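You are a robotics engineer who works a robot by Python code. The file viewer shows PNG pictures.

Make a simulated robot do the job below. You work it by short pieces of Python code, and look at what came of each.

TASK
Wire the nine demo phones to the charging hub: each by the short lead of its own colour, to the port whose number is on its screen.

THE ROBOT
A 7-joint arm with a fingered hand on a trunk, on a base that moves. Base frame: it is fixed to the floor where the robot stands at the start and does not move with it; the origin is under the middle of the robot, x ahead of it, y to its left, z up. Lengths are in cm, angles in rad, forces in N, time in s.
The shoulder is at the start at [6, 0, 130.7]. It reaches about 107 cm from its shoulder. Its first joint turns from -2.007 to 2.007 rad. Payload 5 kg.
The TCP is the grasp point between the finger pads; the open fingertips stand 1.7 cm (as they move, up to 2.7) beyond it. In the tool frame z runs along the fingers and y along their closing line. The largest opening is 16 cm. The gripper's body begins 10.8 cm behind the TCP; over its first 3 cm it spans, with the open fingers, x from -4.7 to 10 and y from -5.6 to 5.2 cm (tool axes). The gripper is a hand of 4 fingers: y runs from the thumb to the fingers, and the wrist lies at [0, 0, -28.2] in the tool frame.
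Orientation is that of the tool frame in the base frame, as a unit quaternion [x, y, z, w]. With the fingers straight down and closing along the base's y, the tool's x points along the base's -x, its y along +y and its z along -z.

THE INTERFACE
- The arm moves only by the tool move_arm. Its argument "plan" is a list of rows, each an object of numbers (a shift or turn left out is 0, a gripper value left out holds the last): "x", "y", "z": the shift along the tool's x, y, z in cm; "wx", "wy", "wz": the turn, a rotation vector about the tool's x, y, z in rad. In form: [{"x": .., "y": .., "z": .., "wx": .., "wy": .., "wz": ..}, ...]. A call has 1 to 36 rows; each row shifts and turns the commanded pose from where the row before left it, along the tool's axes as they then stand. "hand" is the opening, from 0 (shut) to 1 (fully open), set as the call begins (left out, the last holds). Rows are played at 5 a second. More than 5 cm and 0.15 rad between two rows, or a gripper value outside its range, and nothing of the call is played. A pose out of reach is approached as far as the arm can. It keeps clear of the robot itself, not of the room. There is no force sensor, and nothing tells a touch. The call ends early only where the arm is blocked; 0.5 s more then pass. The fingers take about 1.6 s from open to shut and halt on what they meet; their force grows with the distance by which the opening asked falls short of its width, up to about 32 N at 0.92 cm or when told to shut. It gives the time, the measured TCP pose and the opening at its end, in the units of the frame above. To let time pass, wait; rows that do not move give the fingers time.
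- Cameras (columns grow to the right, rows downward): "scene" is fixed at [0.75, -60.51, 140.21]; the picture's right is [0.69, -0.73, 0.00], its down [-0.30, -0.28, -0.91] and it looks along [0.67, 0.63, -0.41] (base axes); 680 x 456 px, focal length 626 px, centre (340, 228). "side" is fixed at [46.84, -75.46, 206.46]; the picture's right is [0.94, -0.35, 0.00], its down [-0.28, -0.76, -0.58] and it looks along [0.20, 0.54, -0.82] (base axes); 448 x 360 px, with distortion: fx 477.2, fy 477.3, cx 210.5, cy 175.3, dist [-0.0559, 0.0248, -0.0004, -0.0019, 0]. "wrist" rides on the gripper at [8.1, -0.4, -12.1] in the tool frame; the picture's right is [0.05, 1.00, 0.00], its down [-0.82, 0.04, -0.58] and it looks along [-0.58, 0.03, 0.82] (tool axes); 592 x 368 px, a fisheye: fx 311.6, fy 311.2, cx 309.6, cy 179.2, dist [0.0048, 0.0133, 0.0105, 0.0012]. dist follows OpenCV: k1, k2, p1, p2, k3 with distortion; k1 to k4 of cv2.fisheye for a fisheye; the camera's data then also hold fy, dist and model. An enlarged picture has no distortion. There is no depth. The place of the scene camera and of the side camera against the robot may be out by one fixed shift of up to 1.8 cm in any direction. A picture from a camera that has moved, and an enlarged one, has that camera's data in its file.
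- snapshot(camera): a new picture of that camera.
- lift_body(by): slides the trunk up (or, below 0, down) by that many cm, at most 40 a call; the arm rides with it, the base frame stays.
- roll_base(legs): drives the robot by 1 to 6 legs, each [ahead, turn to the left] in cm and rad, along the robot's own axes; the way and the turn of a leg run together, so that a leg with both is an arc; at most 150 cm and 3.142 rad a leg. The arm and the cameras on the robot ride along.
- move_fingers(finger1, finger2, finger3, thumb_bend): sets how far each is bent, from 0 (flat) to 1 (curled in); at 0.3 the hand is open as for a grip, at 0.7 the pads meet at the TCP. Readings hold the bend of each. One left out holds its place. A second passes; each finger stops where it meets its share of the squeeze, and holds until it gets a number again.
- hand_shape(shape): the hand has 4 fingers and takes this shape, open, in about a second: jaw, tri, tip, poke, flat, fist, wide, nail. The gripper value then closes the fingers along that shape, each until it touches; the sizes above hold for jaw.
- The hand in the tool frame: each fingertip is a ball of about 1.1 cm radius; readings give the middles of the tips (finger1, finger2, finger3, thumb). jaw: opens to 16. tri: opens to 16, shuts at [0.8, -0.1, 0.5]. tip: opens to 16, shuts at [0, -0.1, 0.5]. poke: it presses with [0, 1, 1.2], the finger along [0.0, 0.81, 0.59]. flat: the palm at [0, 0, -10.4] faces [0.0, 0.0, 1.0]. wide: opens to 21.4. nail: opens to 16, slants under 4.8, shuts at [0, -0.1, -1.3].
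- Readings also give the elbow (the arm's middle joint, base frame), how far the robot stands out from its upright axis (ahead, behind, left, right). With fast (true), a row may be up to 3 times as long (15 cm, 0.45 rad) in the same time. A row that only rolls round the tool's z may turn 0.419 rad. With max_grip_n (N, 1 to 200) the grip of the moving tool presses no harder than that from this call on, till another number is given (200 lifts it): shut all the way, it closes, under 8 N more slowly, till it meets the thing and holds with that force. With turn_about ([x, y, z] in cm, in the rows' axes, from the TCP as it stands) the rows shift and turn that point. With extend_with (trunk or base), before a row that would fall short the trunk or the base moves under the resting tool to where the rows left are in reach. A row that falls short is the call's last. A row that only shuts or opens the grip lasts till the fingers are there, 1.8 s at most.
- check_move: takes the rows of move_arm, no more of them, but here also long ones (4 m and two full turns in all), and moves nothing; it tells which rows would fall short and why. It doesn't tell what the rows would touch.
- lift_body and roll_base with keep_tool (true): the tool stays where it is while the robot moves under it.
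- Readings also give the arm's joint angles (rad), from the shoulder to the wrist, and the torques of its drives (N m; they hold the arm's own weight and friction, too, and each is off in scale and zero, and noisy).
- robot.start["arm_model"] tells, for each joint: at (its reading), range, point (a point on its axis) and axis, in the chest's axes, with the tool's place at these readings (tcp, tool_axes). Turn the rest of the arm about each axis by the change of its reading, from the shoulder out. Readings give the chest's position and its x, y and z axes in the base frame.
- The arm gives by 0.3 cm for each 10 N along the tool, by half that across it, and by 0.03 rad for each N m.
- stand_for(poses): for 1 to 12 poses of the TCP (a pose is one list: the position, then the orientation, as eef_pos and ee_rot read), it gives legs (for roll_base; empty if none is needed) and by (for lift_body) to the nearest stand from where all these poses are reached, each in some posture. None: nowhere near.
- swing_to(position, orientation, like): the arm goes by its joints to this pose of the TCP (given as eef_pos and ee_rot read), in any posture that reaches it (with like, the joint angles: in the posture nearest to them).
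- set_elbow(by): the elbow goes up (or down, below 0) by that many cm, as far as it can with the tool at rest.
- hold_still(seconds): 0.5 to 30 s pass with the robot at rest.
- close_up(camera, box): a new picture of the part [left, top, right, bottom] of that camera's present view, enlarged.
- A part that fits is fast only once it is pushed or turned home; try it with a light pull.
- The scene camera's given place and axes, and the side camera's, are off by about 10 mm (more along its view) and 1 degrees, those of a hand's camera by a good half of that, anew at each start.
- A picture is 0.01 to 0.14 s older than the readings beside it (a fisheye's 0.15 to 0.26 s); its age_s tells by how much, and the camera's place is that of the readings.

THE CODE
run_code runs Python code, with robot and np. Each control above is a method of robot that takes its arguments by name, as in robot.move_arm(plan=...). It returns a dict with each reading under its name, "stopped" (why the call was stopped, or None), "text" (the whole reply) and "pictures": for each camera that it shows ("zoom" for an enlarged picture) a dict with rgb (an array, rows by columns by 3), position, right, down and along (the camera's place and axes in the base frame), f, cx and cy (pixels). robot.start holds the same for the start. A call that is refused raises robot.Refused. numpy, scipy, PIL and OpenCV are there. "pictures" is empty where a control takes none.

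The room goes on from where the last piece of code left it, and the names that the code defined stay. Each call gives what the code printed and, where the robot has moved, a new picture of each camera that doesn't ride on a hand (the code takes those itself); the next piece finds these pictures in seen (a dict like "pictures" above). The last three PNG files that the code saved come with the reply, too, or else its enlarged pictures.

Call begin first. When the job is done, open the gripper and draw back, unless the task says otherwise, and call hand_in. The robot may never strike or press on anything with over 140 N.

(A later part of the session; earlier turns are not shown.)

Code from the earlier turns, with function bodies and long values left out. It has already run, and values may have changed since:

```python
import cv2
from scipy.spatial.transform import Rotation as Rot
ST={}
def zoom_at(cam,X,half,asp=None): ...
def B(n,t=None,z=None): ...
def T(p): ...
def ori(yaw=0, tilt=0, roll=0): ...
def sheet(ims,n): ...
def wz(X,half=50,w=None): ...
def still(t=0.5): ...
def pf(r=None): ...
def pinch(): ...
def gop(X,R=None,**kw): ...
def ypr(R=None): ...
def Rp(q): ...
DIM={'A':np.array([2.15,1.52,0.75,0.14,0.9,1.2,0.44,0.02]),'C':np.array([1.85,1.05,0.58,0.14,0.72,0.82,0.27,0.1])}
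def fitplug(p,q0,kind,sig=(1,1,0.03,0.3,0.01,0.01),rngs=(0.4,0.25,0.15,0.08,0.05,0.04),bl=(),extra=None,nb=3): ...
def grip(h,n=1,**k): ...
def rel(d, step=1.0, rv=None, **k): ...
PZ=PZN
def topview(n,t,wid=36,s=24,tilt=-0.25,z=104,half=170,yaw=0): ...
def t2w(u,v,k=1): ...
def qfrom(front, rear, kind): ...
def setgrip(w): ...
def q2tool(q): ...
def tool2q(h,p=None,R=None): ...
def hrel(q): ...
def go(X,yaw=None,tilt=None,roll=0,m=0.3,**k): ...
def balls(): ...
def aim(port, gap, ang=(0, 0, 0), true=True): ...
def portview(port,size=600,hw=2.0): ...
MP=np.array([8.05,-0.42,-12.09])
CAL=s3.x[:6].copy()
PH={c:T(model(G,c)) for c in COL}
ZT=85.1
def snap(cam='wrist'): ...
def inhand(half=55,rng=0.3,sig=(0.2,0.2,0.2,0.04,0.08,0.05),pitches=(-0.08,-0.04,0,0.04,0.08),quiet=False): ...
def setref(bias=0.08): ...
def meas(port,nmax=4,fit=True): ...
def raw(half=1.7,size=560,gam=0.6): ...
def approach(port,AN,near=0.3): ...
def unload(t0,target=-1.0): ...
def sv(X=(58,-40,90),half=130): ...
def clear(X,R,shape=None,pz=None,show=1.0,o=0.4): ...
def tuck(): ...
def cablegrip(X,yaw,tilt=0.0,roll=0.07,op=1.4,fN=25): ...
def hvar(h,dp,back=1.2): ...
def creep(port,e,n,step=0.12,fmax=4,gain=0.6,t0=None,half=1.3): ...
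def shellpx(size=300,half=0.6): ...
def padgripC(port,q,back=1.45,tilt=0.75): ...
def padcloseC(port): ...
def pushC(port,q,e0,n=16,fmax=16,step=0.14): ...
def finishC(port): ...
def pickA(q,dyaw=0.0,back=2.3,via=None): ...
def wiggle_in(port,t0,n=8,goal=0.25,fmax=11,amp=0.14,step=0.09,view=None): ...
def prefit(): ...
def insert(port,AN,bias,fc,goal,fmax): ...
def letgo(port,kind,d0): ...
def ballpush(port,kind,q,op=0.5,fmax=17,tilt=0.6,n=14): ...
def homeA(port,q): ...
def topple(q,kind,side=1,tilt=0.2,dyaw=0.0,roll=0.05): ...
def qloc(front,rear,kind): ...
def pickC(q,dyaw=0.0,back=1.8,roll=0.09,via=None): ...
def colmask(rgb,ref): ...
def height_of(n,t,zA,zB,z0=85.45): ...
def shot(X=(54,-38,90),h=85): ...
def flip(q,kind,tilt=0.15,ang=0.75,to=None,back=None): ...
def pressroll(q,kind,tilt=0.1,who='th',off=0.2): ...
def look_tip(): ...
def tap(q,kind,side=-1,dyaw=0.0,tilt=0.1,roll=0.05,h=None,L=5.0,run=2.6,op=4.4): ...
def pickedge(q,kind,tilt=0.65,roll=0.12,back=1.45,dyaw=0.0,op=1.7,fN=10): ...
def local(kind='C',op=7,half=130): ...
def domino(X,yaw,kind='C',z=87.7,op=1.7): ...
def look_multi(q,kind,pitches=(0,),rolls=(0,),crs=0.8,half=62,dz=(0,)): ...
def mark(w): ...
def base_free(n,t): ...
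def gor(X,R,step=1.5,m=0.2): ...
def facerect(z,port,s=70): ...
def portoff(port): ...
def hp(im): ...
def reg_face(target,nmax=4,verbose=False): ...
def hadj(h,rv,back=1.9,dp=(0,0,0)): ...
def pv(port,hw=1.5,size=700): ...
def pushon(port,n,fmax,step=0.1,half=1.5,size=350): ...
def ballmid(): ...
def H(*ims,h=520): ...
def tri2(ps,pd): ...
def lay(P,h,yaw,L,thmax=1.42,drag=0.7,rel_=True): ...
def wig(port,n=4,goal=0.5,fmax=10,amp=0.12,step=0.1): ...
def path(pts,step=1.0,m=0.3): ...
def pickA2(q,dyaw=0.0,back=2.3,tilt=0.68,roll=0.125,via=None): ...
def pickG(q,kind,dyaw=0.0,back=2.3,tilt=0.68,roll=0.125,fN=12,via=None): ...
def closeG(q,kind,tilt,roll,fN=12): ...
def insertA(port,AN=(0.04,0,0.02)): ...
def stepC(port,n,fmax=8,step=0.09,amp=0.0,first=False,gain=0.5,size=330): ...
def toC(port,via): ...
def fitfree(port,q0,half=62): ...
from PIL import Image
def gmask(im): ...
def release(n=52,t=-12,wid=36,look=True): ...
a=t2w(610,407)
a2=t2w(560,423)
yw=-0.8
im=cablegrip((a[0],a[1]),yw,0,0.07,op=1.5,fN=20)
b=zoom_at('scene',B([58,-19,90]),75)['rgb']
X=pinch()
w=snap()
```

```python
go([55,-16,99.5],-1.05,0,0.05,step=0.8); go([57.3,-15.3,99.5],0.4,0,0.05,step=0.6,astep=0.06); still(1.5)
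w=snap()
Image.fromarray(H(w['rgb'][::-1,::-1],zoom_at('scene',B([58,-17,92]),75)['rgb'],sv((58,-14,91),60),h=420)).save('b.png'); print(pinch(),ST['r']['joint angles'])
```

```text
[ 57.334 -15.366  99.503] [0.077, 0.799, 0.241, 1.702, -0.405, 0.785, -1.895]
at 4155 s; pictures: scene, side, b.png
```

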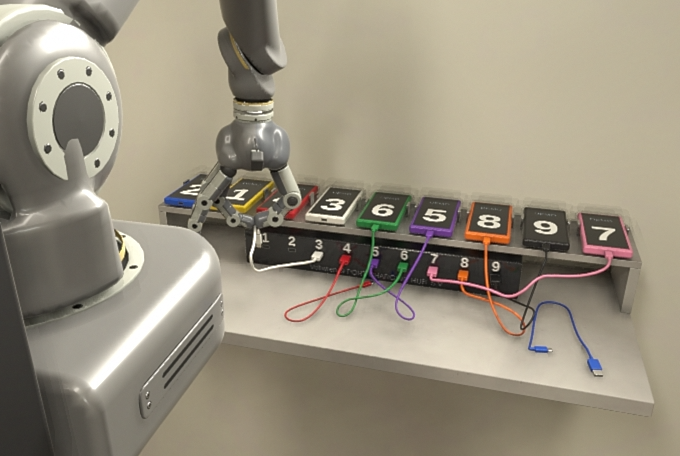

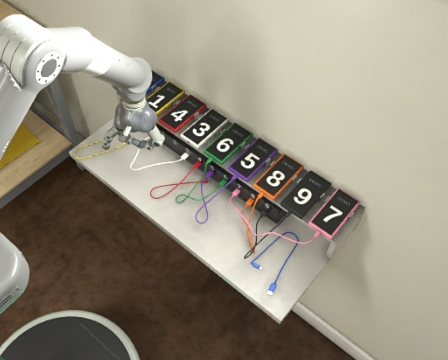

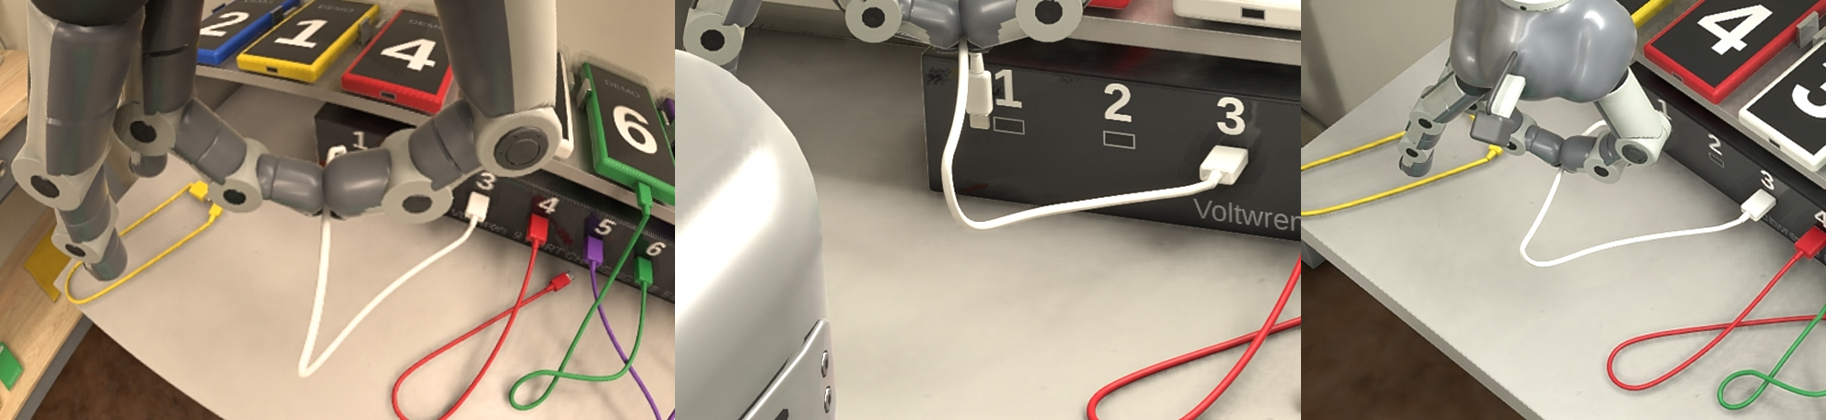

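```python
go([59.3,-11.2,96],0.4,0,0.08,step=0.7); go([59.3,-11.2,93.3],0.4,0,0.1,step=0.6); still(1.5)
ims=[H(zoom_at('scene',B([60,-12,89]),55)['rgb'],snap()['rgb'][::-1,::-1],h=330)]
hv=np.array([np.cos(0.35),np.sin(0.35),0]); X0=np.array([59.3,-11.2,0])
for z,bk in ((92.3,0.4),(91.5,1.5)):
    gop(X0-hv*bk+[0,0,z],step=0.4)
still(); ims.append(H(zoom_at('scene',B([60,-12,89]),55)['rgb'],snap()['rgb'][::-1,::-1],h=330))
Image.fromarray(np.vstack(ims)).save('a.png'); Image.fromarray(sv((58,-12,88),50)).save('b.png')
```

```text
at 4163 s; pictures: scene, side, a.png, b.png
```

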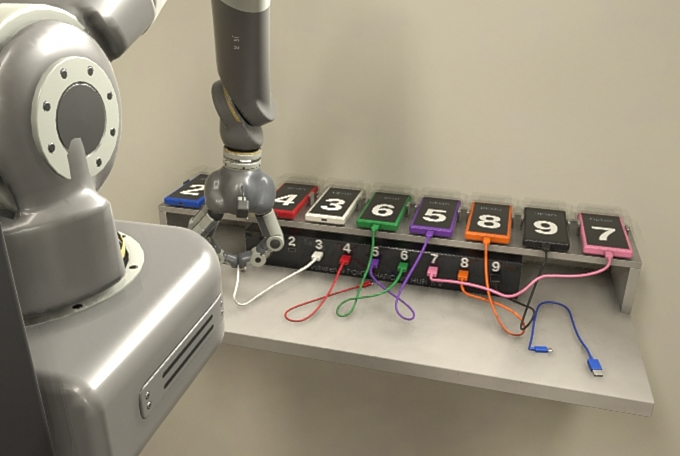

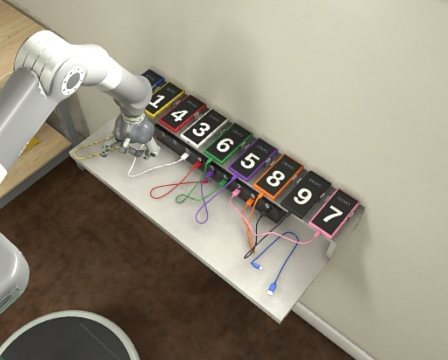

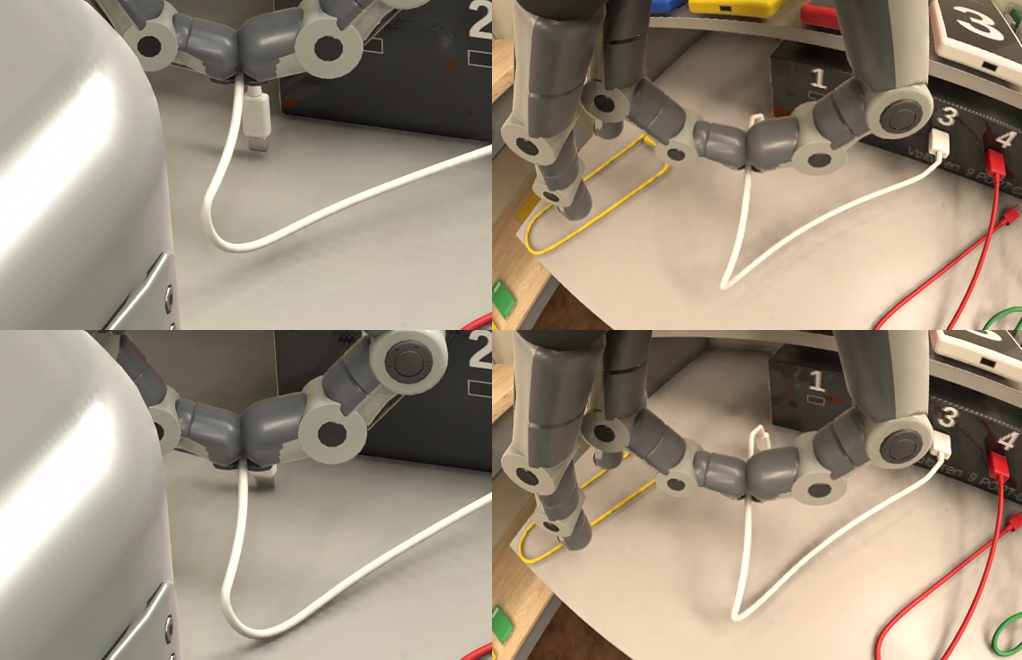

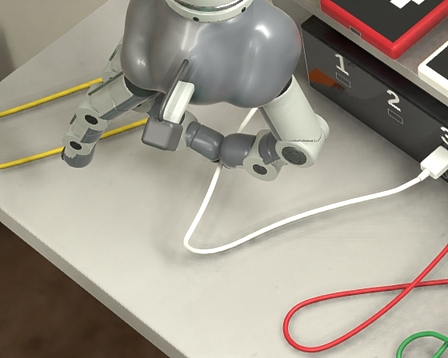

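```python
def wv(X,half=70,size=330):
    z=wz(np.array(X,float),half); return cv2.resize(z['rgb'][::-1,::-1],(int(size*592/368),size))
ims=[]
for z,bk,dt in ((91.3,3.0,-0.3),(90.4,4.2,-0.6),(89.2,5.0,-0.9)):
    gop(X0-hv*bk+[0,dt,z],step=0.4); still(); ims.append(H(zoom_at('scene',B([61,-10,87]),35)['rgb'],wv([63,-9.5,86]),h=300))
Image.fromarray(np.vstack(ims)).save('a.png')
```

```text
at 4169 s; pictures: scene, side, a.png
```

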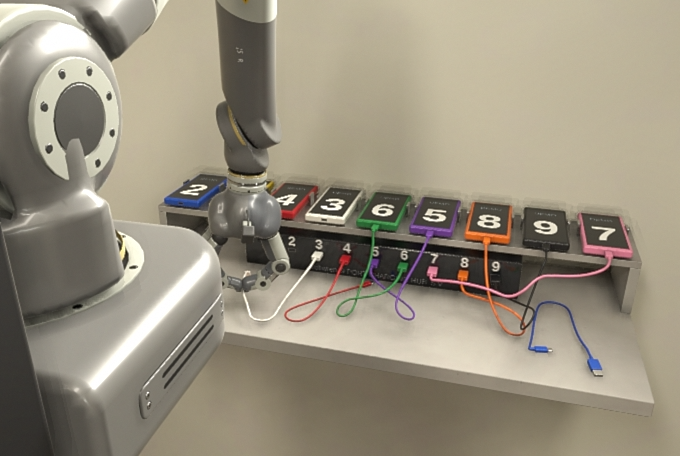

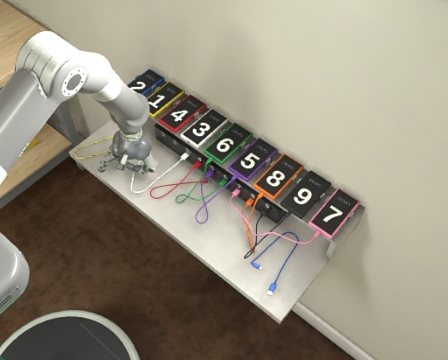

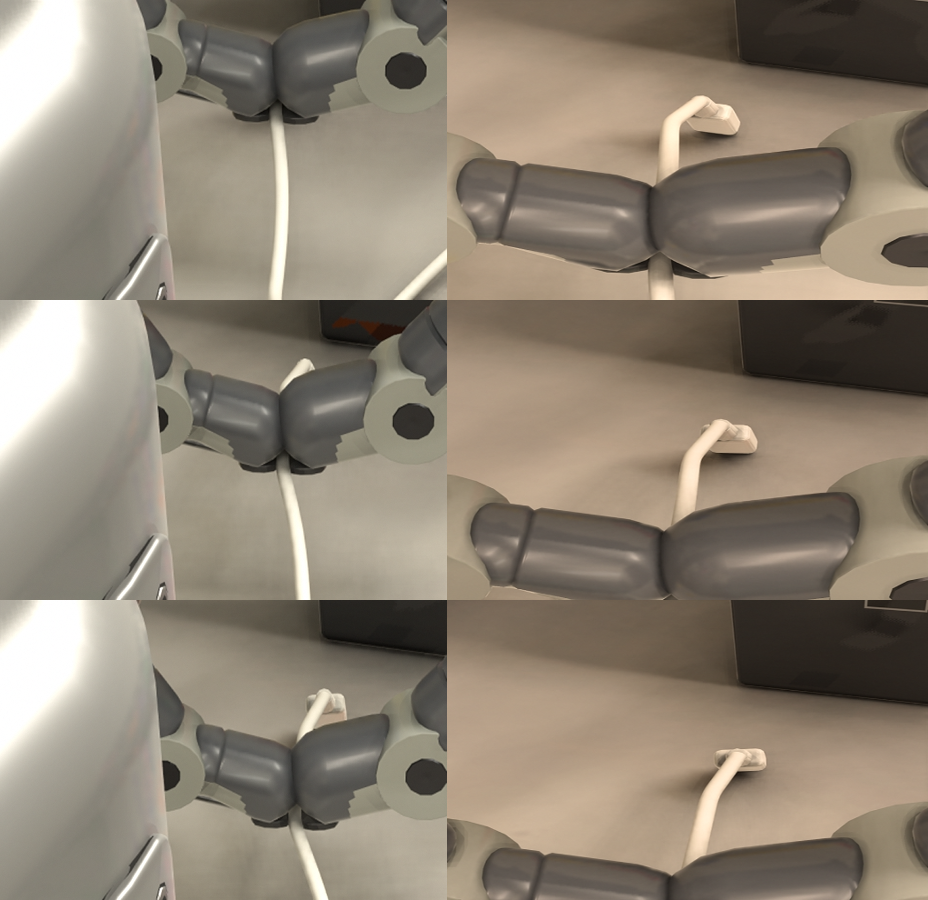

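```python
ims=[]
for z,bk,dt,tl in ((88.0,5.3,-1.0,-0.05),(87.2,5.7,-1.2,-0.15)):
    go(X0-hv*bk+[0,dt,z],0.4,tl,0.12,step=0.4,astep=0.03,m=0.1); still(); ims.append(H(zoom_at('scene',B([59,-12,87]),45)['rgb'],wv([62,-10.5,86]),h=330))
Image.fromarray(np.vstack(ims)).save('a.png'); print(pinch())
```

```text
[ 54.152 -14.328  87.211]
at 4173 s; pictures: scene, side, a.png
```

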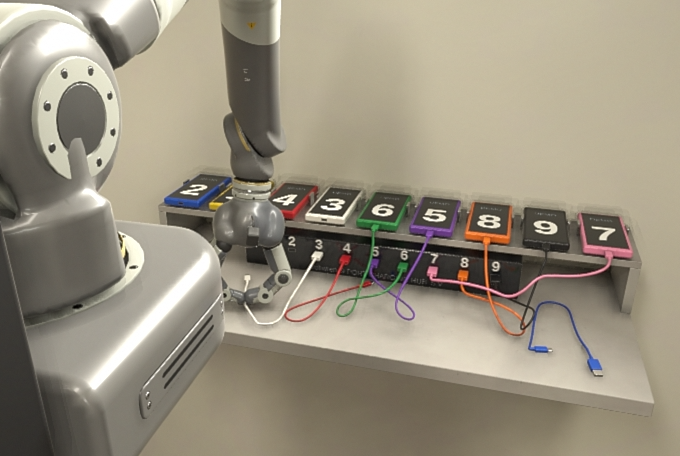

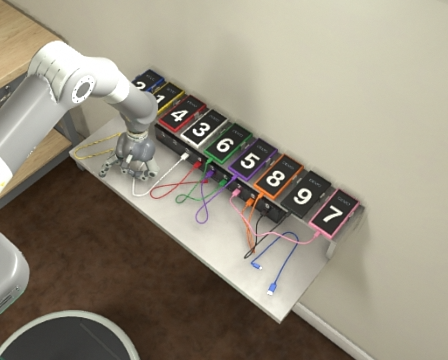

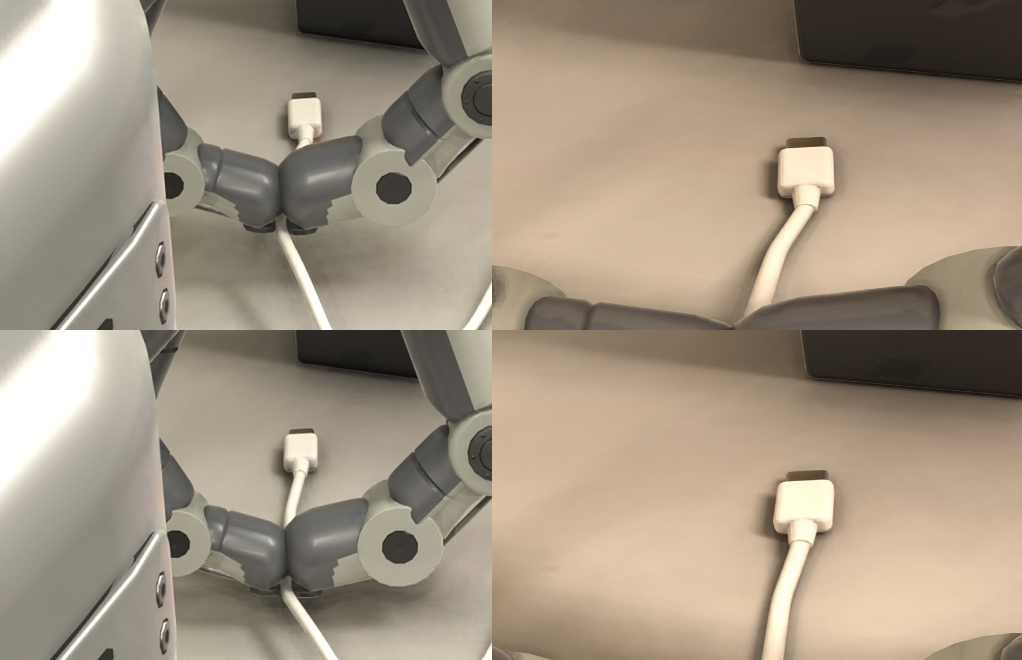

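```python
grip(1.6/16,max_grip_n=200); still(0.8); rel([0,0,3],1); rel([0,0,6],2.5)
go([52,-10,102],0,0,0,step=2.5); setgrip(14); im=topview(52,-10,36,28,z=106,half=190); ST['yaw']=0; Image.fromarray(im).save('a.png')
```

```text
at 4182 s; pictures: scene, side, a.png
```

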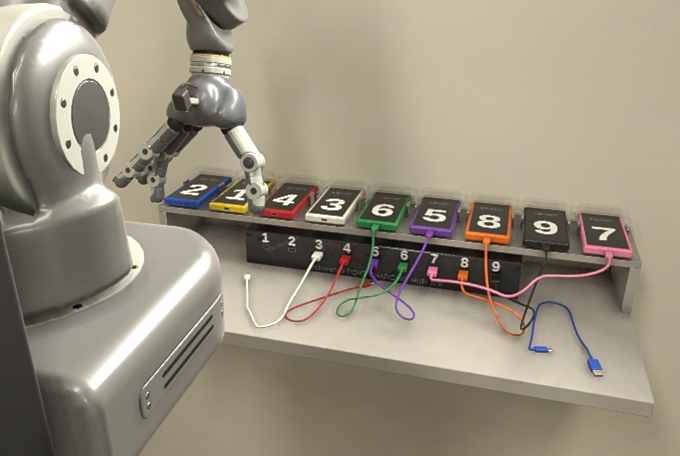

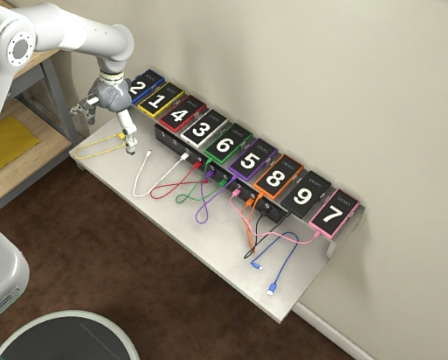

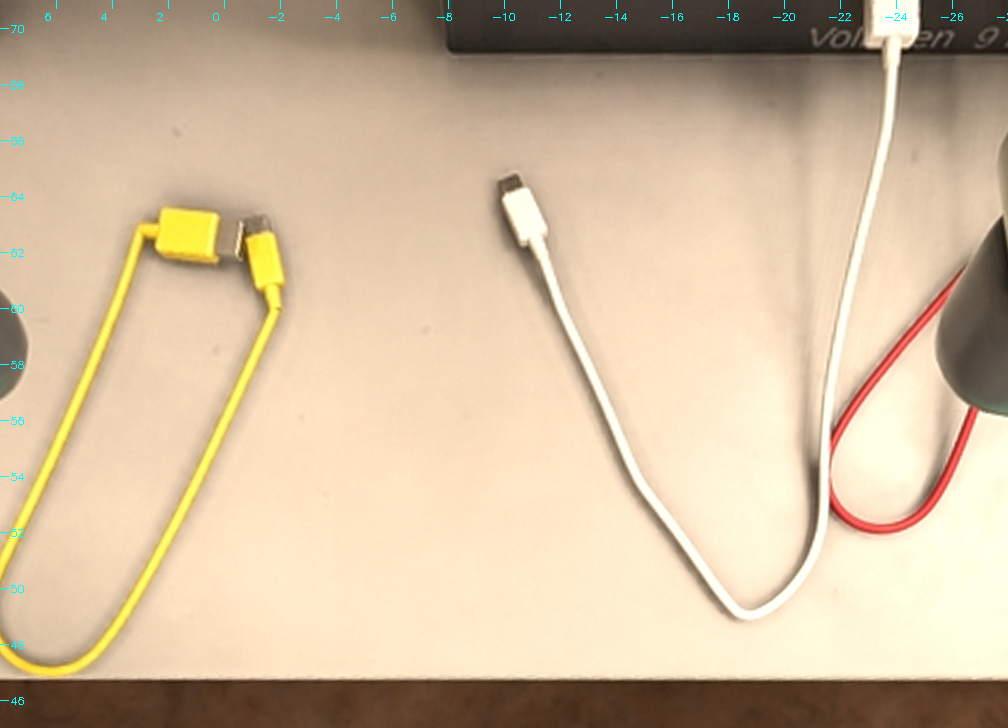

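```python
q=qfrom((509,176),(534,238),'C'); print(q)
q,ims=pickG(q,'C',0.06,1.9,0.45,0.07,via=[56,-12,99])
Image.fromarray(H(*ims,sv((58,-6,87),60),h=420)).save('a.png'); print(ST['r']['joint angles'])
```

```text
[ 64.131 -10.414  85.39    0.383  -0.03    0.   ]
plug [ 64.09 -10.51  85.39   0.39  -0.16  -0.01] fit 65/66 balls [-2.56  1.87  3.89] [-2.37 -2.31  3.61]
[('f1', 'table', -0.03)]
plug [ 64.07 -10.54  85.2    0.39  -0.15  -0.01] fit 41/43 balls [-2.26  1.97  1.69] [-2.03 -2.2   1.45]
touch [ 62.255 -11.193  86.382] [-2.083  0.365  7.429]
plug [ 64.08 -10.54  85.3    0.39  -0.15  -0.  ] fit 43/43 balls [-2.17  1.98  0.96] [-1.97 -2.23  0.78]
err [-0.01  0.07  0.  ]
[0.133, 1.073, 0.274, 1.768, -0.23, -0.077, -1.752]
at 4199 s; pictures: scene, side, a.png
```

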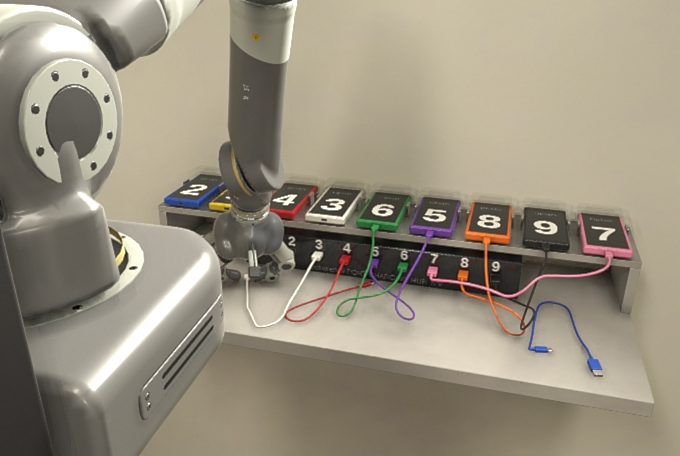

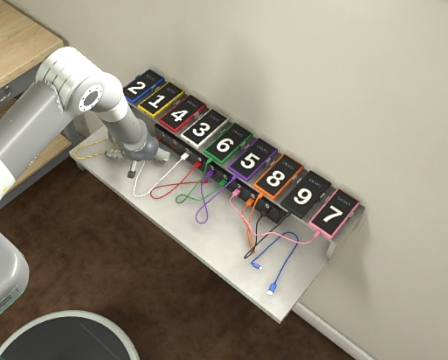

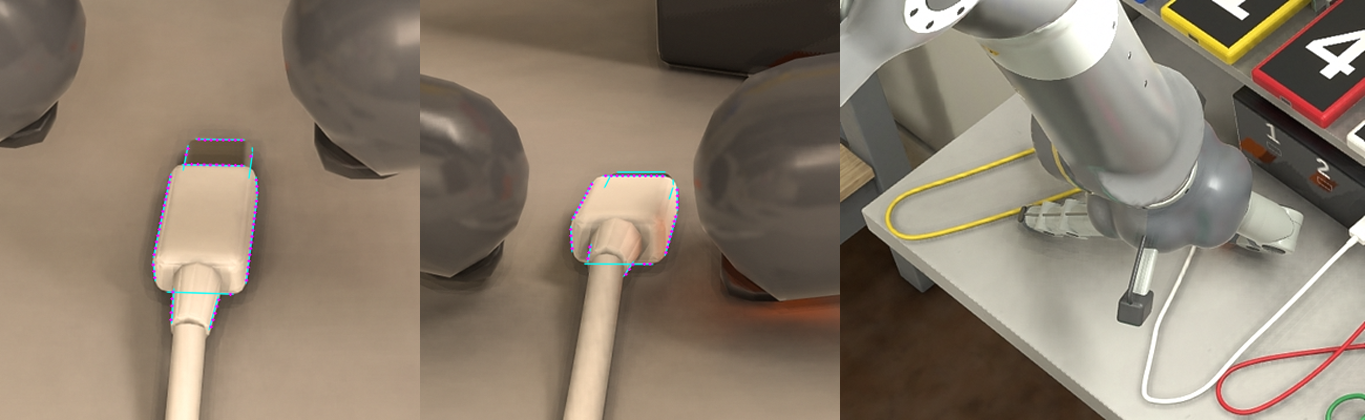

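```python
im=closeG(q,'C',0.5,0.07,fN=12)
Image.fromarray(H(im,raw(half=2.0,size=500),h=500)).save('a.png')
```

```text
nail 0.22 [0.16, 0.74, 0.25, 0.86] [[3.01, 10.84, -0.24], [0.01, 1.14, -1.08], [-2.97, 9.7, 0.37], [-0.06, -1.6, -1.38]]
in hand: tilt 0.448 yaw 0.007 roll -0.029 pos [-1.199 -0.22   0.481] fit 24 21 0.0057 balls [-1.76  1.35  0.92] [-1.84 -1.4   1.14]
at 4203 s; pictures: scene, side, a.png
```

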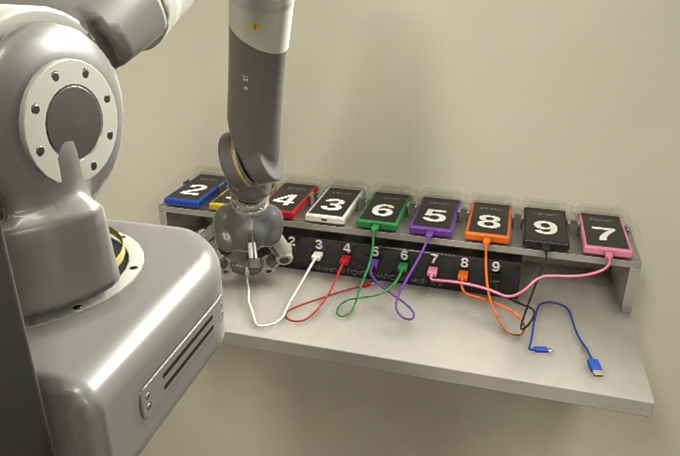

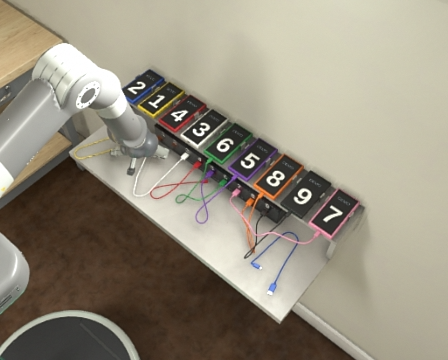

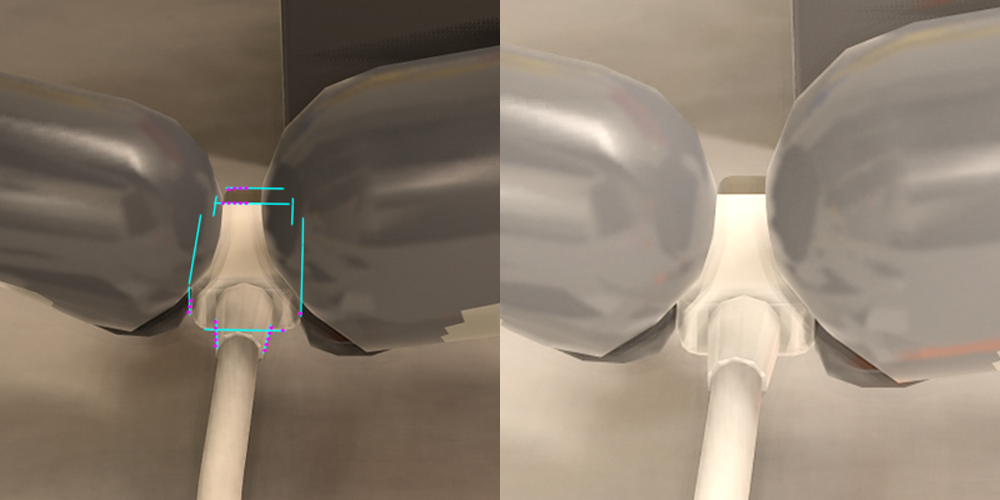

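```python
port=PH['white']
im=toC(port,[([60.5,-13,92],0.3),([60.5,-19,96.8],0.05)])
Image.fromarray(im).save('a.png')
```

```text
[0.115, 0.773, 0.087, 1.962, -0.04, -0.049, -1.531]
fingers 12.96 [0.01, 0.74, 0.01, 0.6] [[2.97, 12.58, -1.57], [0.01, 1.14, -1.08], [-3.04, 12.47, -1.45], [-0.06, -1.61, -1.32]]
in hand: tilt 0.442 yaw -0.014 roll -0.028 pos [-1.159 -0.282  0.439] fit 26 25 0.0039 balls [-1.73  1.37  0.91] [-1.73 -1.38  1.08]
[0.014 0.442 0.028] []
tip [-2.05 -0.02  0.09] ang [-0.  0. -0.] | out 1.34 tilt 0.442 fit 0/0 reg 4 0.006
hand [0.014 0.442 0.028] []
tip [-0.82 -0.06 -0.06] ang [ 0. -0.  0.] | out 1.34 tilt 0.442 fit 0/0 reg 4 0.006
tip [-0.33 -0.02  0.02] ang [ 0. -0.  0.] | out 1.34 tilt 0.442 fit 0/0 reg 4 0.006
[0.087, 0.836, 0.068, 1.799, -0.087, 0.079, -1.562]
at 4215 s; pictures: scene, side, a.png
```

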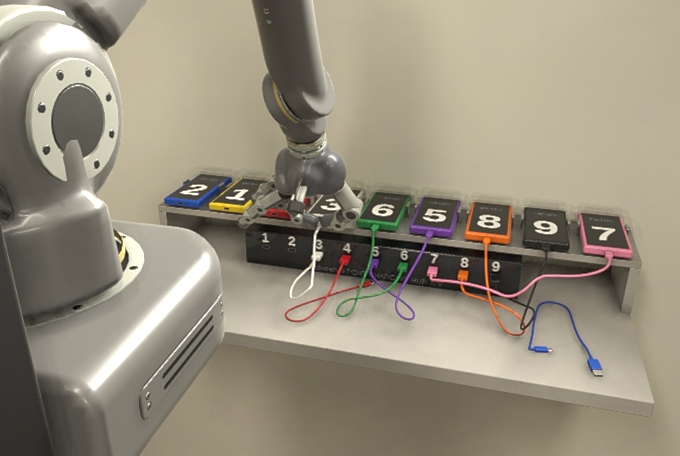

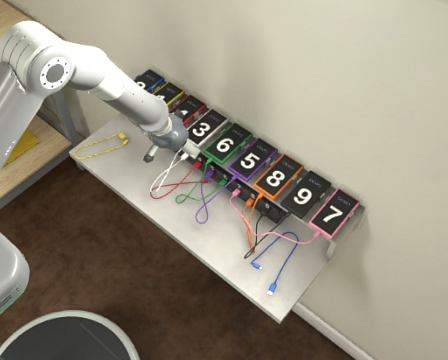

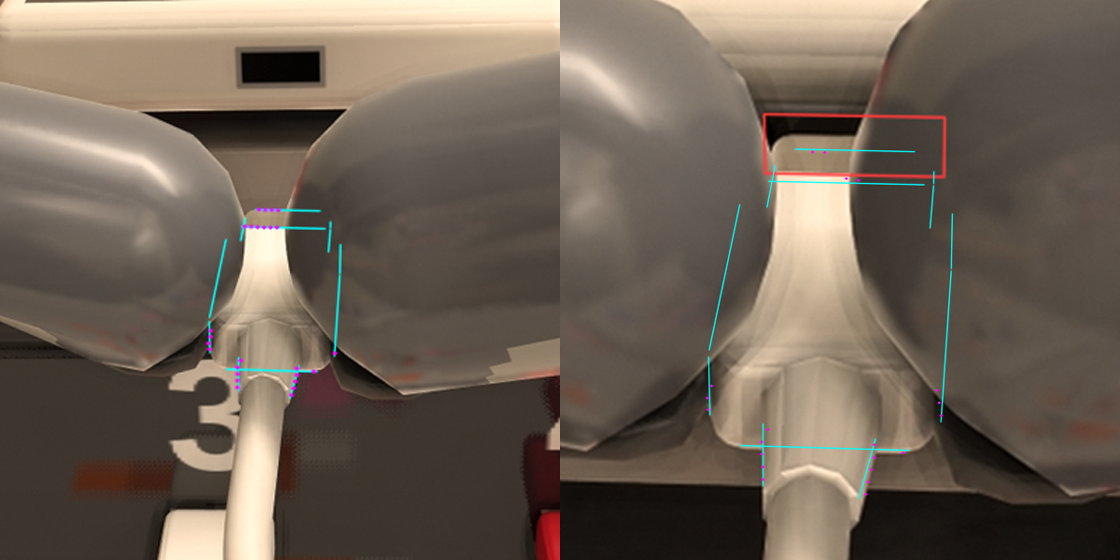

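```python
rel([-0.9,0,0]); still(); q_,o=inhand(rng=0.12,pitches=(0,0.03,0.06)); setref(0.12); AN=(0,-0.02,0)
e=approach(port,AN,near=0.3); c=portview(port,size=600,hw=1.4)
Image.fromarray(H(o['im'],c,h=600)).save('a.png')
```

```text
in hand: tilt 0.396 yaw -0.026 roll -0.032 pos [-1.216 -0.316  0.418] fit 23 21 0.0042 balls [-1.75  1.38  0.95] [-1.7  -1.38  1.11]
tip [-1.16  0.01  0.13] ang [-0.01  0.04  0.  ] | out 1.35 tilt 0.396 fit 0/0 reg 4 0.006
hand [0.025 0.377 0.033] []
tip [-0.77 -0.02 -0.07] ang [-0.   -0.02  0.  ] | out 1.35 tilt 0.396 fit 0/0 reg 4 0.007
tip [-0.36 -0.03  0.03] ang [-0.   -0.02  0.  ] | out 1.35 tilt 0.396 fit 0/0 reg 4 0.008
at 4219 s; pictures: scene, side, a.png
```

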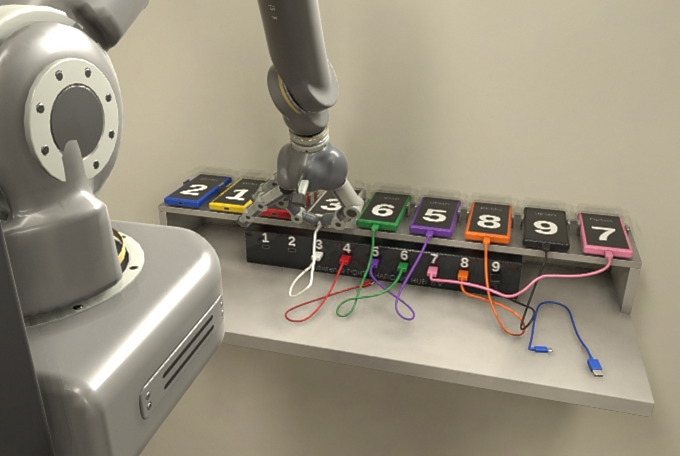

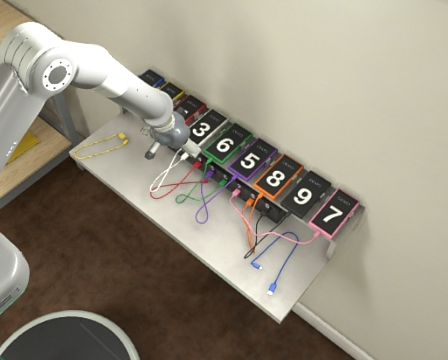

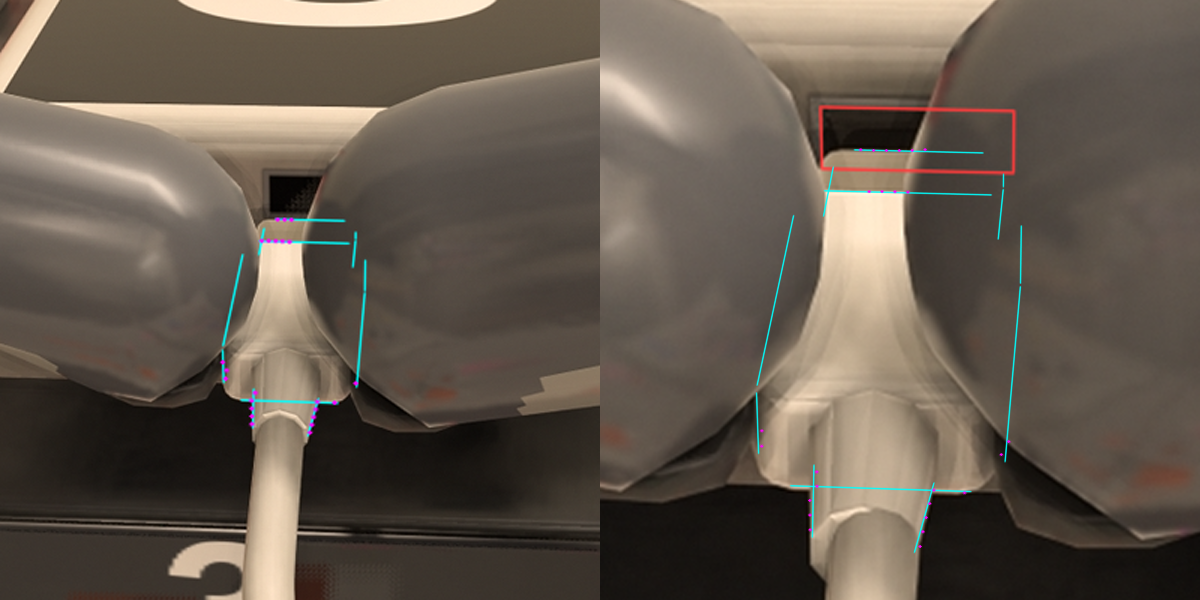

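```python
qm=tool2q(ST['hand']); qm[1]+=0.025; qm[3]+=0.012; ST['hand']=q2tool(qm); setref(0.0); e,_=meas(port,fit=False)
ims=stepC(port,8,fmax=5.5,first=True)
Image.fromarray(sheet(ims,4)).save('a.png')
```

```text
tip [-0.36 -0.    0.03] ang [ 0.01 -0.02  0.  ] | out 1.35 tilt 0.396 fit 0/0 reg 4 0.008
F [ 0.6 -0.  -0.1] tip [-0.25 -0.03  0.05] 0.008
F [-1.8 -1.   0.5] tip [-0.2  -0.01  0.07] 0.008
F [-2.1 -0.2  0.8] tip [-0.13  0.01  0.02] 0.007
F [-1.9 -1.1  0.7] tip [ 0.11  0.01 -0.  ] 0.006
F [ 0.3 -0.4 -0.1] tip [ 0.14  0.01 -0.03] 0.006
F [-1.8 -2.5 -1.1] tip [ 0.13  0.02 -0.04] 0.006
F [-3.3 -0.9 -1.9] tip [ 0.14  0.02 -0.04] 0.007
F [-3.6 -1.  -0.9] tip [ 0.14  0.01 -0.01] 0.006
at 4226 s; pictures: scene, side, a.png
```

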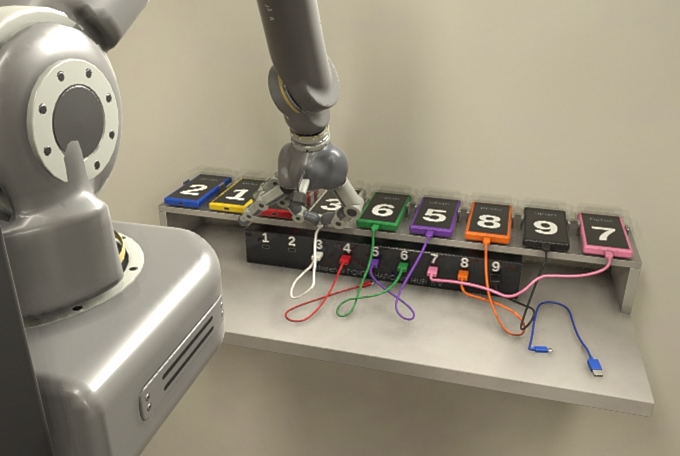

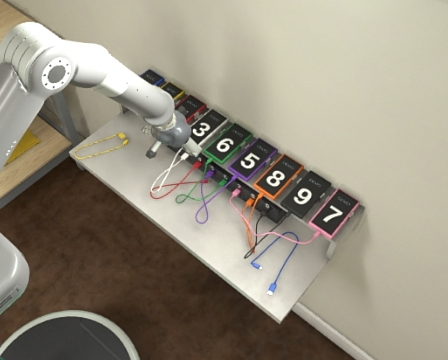

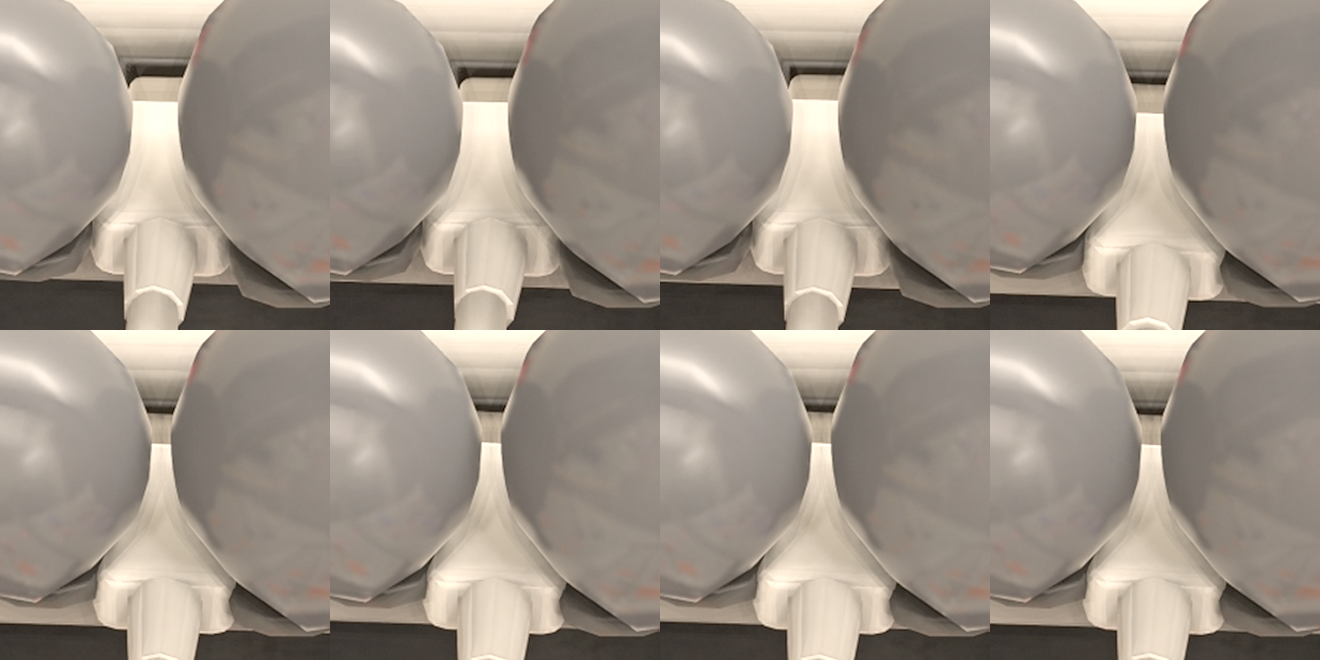

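```python
a=raw(half=1.3,size=500); unload(ST['t0'],0); rel([-0.9,0,0],0.3); still(); pf(); b=raw(half=1.8,size=500)
qm=tool2q(ST['hand']); qm[0]-=0.25; qm[2]-=0.06; ST['hand']=q2tool(qm)
q_,o=inhand(rng=0.15,pitches=(-0.04,0,0.04,0.08))
Image.fromarray(H(a,b,o['im'],h=500)).save('a.png')
```

```text
unloaded [-0.4 -0.2 -0.7 -0.  -0.1 -0. ]
fingers 12.96 [0.01, 0.75, 0.01, 0.86] [[3.02, 12.55, -1.67], [-0.02, 0.89, -1.18], [-3.0, 12.38, -1.43], [0.02, -1.51, -1.38]]
in hand: tilt 0.367 yaw -0.016 roll -0.026 pos [-0.994 -0.321  0.573] fit 20 18 0.0045 balls [-1.56  1.15  1.32] [-1.63 -1.25  1.43]
at 4231 s; pictures: scene, side, a.png
```

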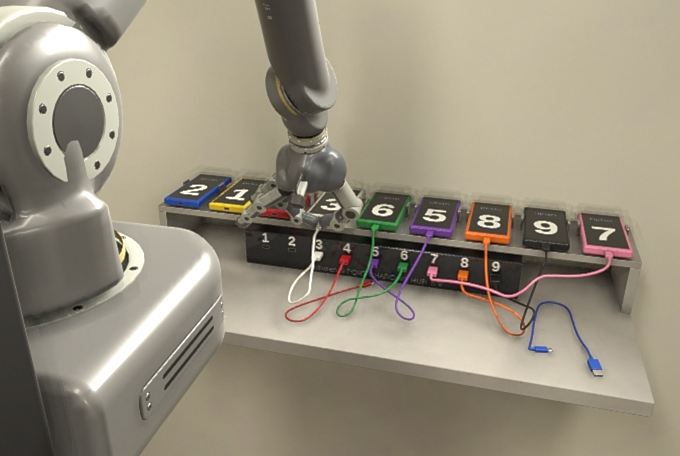

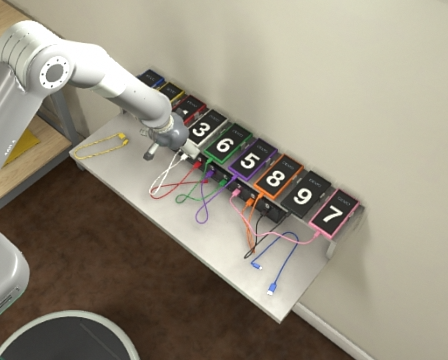

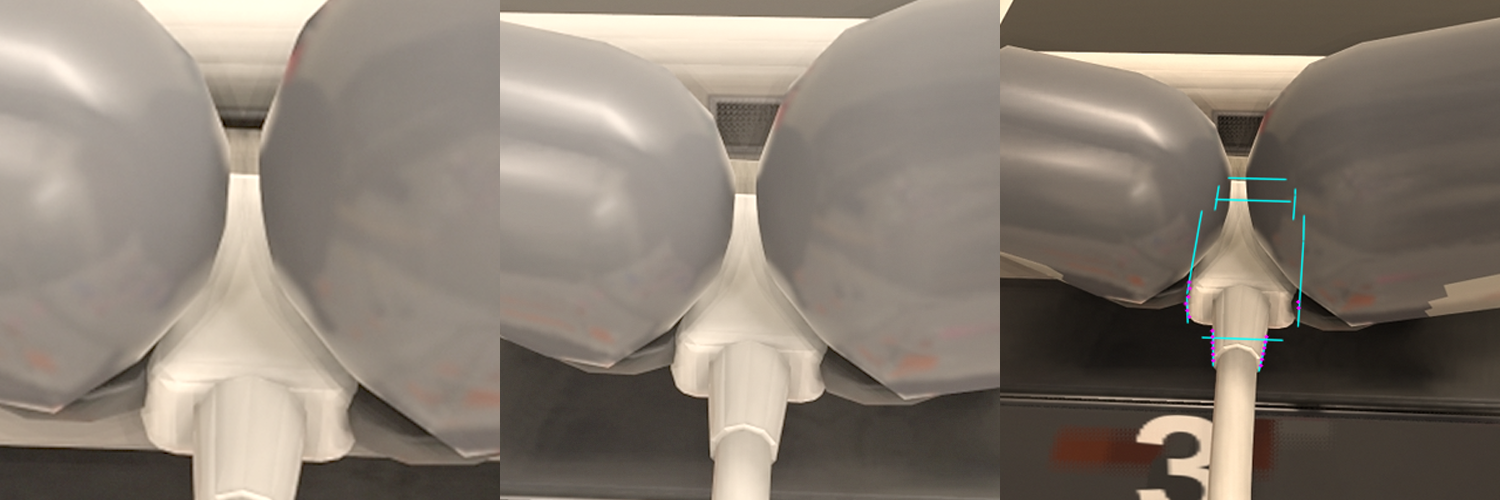

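```python
p,R=ST['hand']; cam=MP+CAL[:3]; v=(p-cam)/np.linalg.norm(p-cam); up=np.cross(v,[0,1,0]); up=up/np.linalg.norm(up); up*=np.sign(-up[0]); print(v,up)
ST['hand']=(p+up*0.19,R@Rot.from_euler('y',-0.055).as_matrix()); print(hrel(tool2q(ST['hand'])))
w=snap(); q=tool2q(ST['hand']); z=wz(q[:3]-0.7*Rp(q)[:,0],55,w); bl=balls()
q2,o=fitplug(z,q,'C',sig=(0.1,0.1,0.1,0.03,0.06,0.03),bl=bl,rngs=(0.05,0.04,0.03),nb=0); print(hrel(q2),o['n'],o['good'],[(Rp(q2).T@(T(b[0])-q2[:3])).round(2) for b in bl])
Image.fromarray(H(o['im'],h=800)).save('a.png'); print(DIM['C'])
```

```text
[-0.626  0.025  0.78 ] [-0.78   0.    -0.626]
in hand: tilt 0.312 yaw -0.014 roll -0.027 pos [-1.142 -0.321  0.454]
in hand: tilt 0.284 yaw -0.013 roll -0.023 pos [-1.104 -0.313  0.47 ] 22 20 [array([-1.52,  1.15,  1.31]), array([-1.58, -1.25,  1.43])]
[1.85 1.05 0.58 0.14 0.72 0.82 0.27 0.1 ]
at 4231 s; pictures: a.png
```

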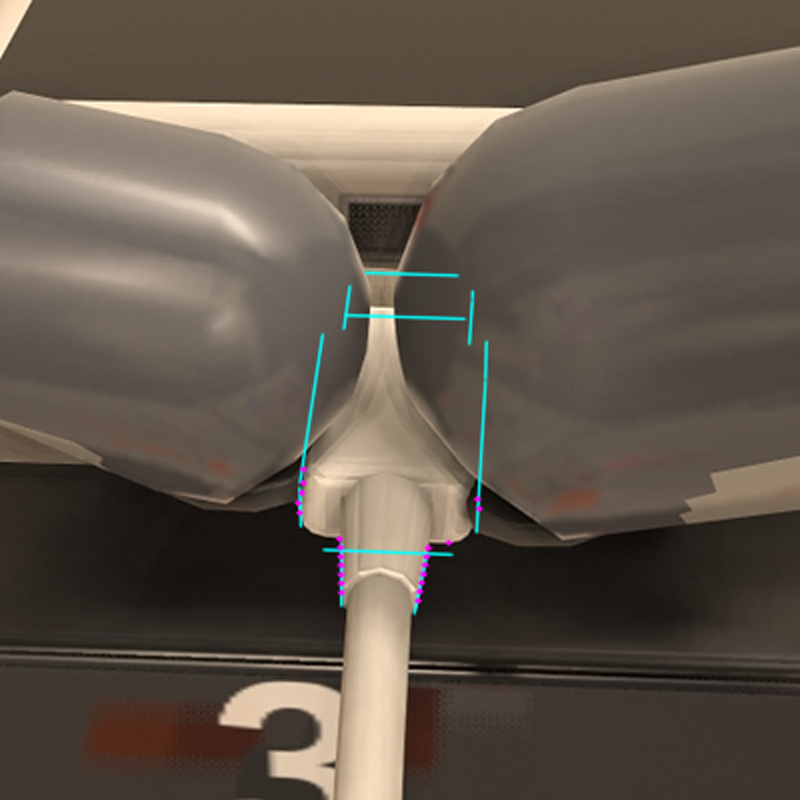

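```python
print(hrel(tool2q(ST['hand']))); setref(0.03); AN=(0,-0.02,0.02)
p,R=aim(port,-0.3,ang=AN); print(ypr(R),clear(T(p+R@PZ),R,o=0.1,show=0.6))
e=approach(port,AN,near=0.3); c=portview(port,size=700,hw=1.3)
Image.fromarray(H(c,raw(half=1.3,size=700),h=700)).save('a.png')
```

```text
in hand: tilt 0.312 yaw -0.014 roll -0.027 pos [-1.142 -0.321  0.454]
[0.013 0.293 0.047] []
tip [-0.91 -0.04  0.04] ang [0.01 0.07 0.01] | out 1.12 tilt 0.312 fit 0/0 reg 4 0.007
hand [0.013 0.293 0.047] []
tip [-0.8  -0.03 -0.  ] ang [-0.   -0.02  0.02] | out 1.12 tilt 0.312 fit 0/0 reg 4 0.006
tip [-0.31  0.03 -0.01] ang [-0.   -0.02  0.02] | out 1.12 tilt 0.312 fit 0/0 reg 4 0.005
at 4233 s; pictures: scene, side, a.png
```

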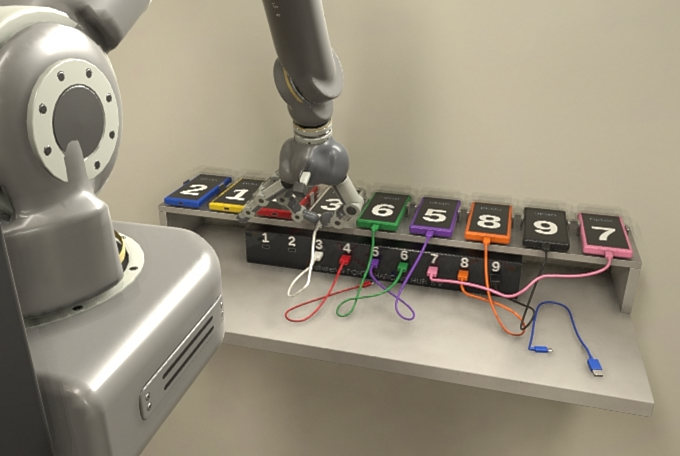

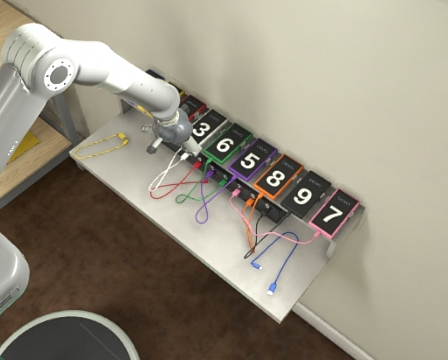

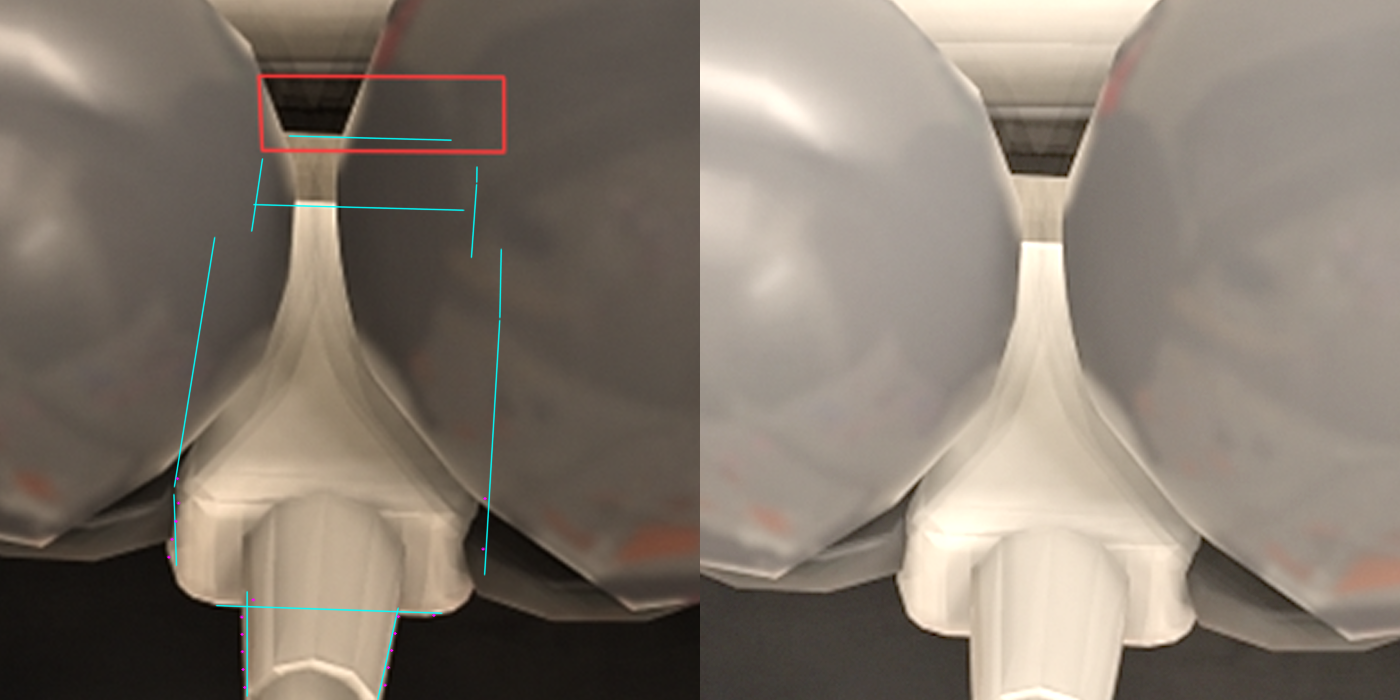

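```python
qm=tool2q(ST['hand']); qm[1]+=0.025; ST['hand']=q2tool(qm); setref(0.0); e,_=meas(port,fit=False)
ims=stepC(port,8,fmax=3.0,first=True,step=0.08)
meas(port,fit=False); c=portview(port,size=660,hw=1.3)
Image.fromarray(H(sheet(ims,4),c,h=660)).save('a.png')
```

```text
tip [-0.31  0.05 -0.01] ang [-0.   -0.02  0.02] | out 1.12 tilt 0.312 fit 0/0 reg 4 0.005
F [0.2 0.9 0.1] tip [-0.19 -0.   -0.02] 0.006
F [-1.2  0.   0.3] tip [-0.12  0.02 -0.02] 0.007
F [-2.5  1.3  0.1] tip [-0.05 -0.01 -0.02] 0.006
F [-1.8  1.7 -0.4] tip [ 0.01 -0.04 -0.02] 0.006
F [-4.9  1.3  0.4] tip [ 0.05 -0.04 -0.02] 0.005
tip [ 0.05 -0.04 -0.02] ang [-0.   -0.02  0.02] | out 1.12 tilt 0.312 fit 0/0 reg 4 0.005
at 4238 s; pictures: scene, side, a.png
```

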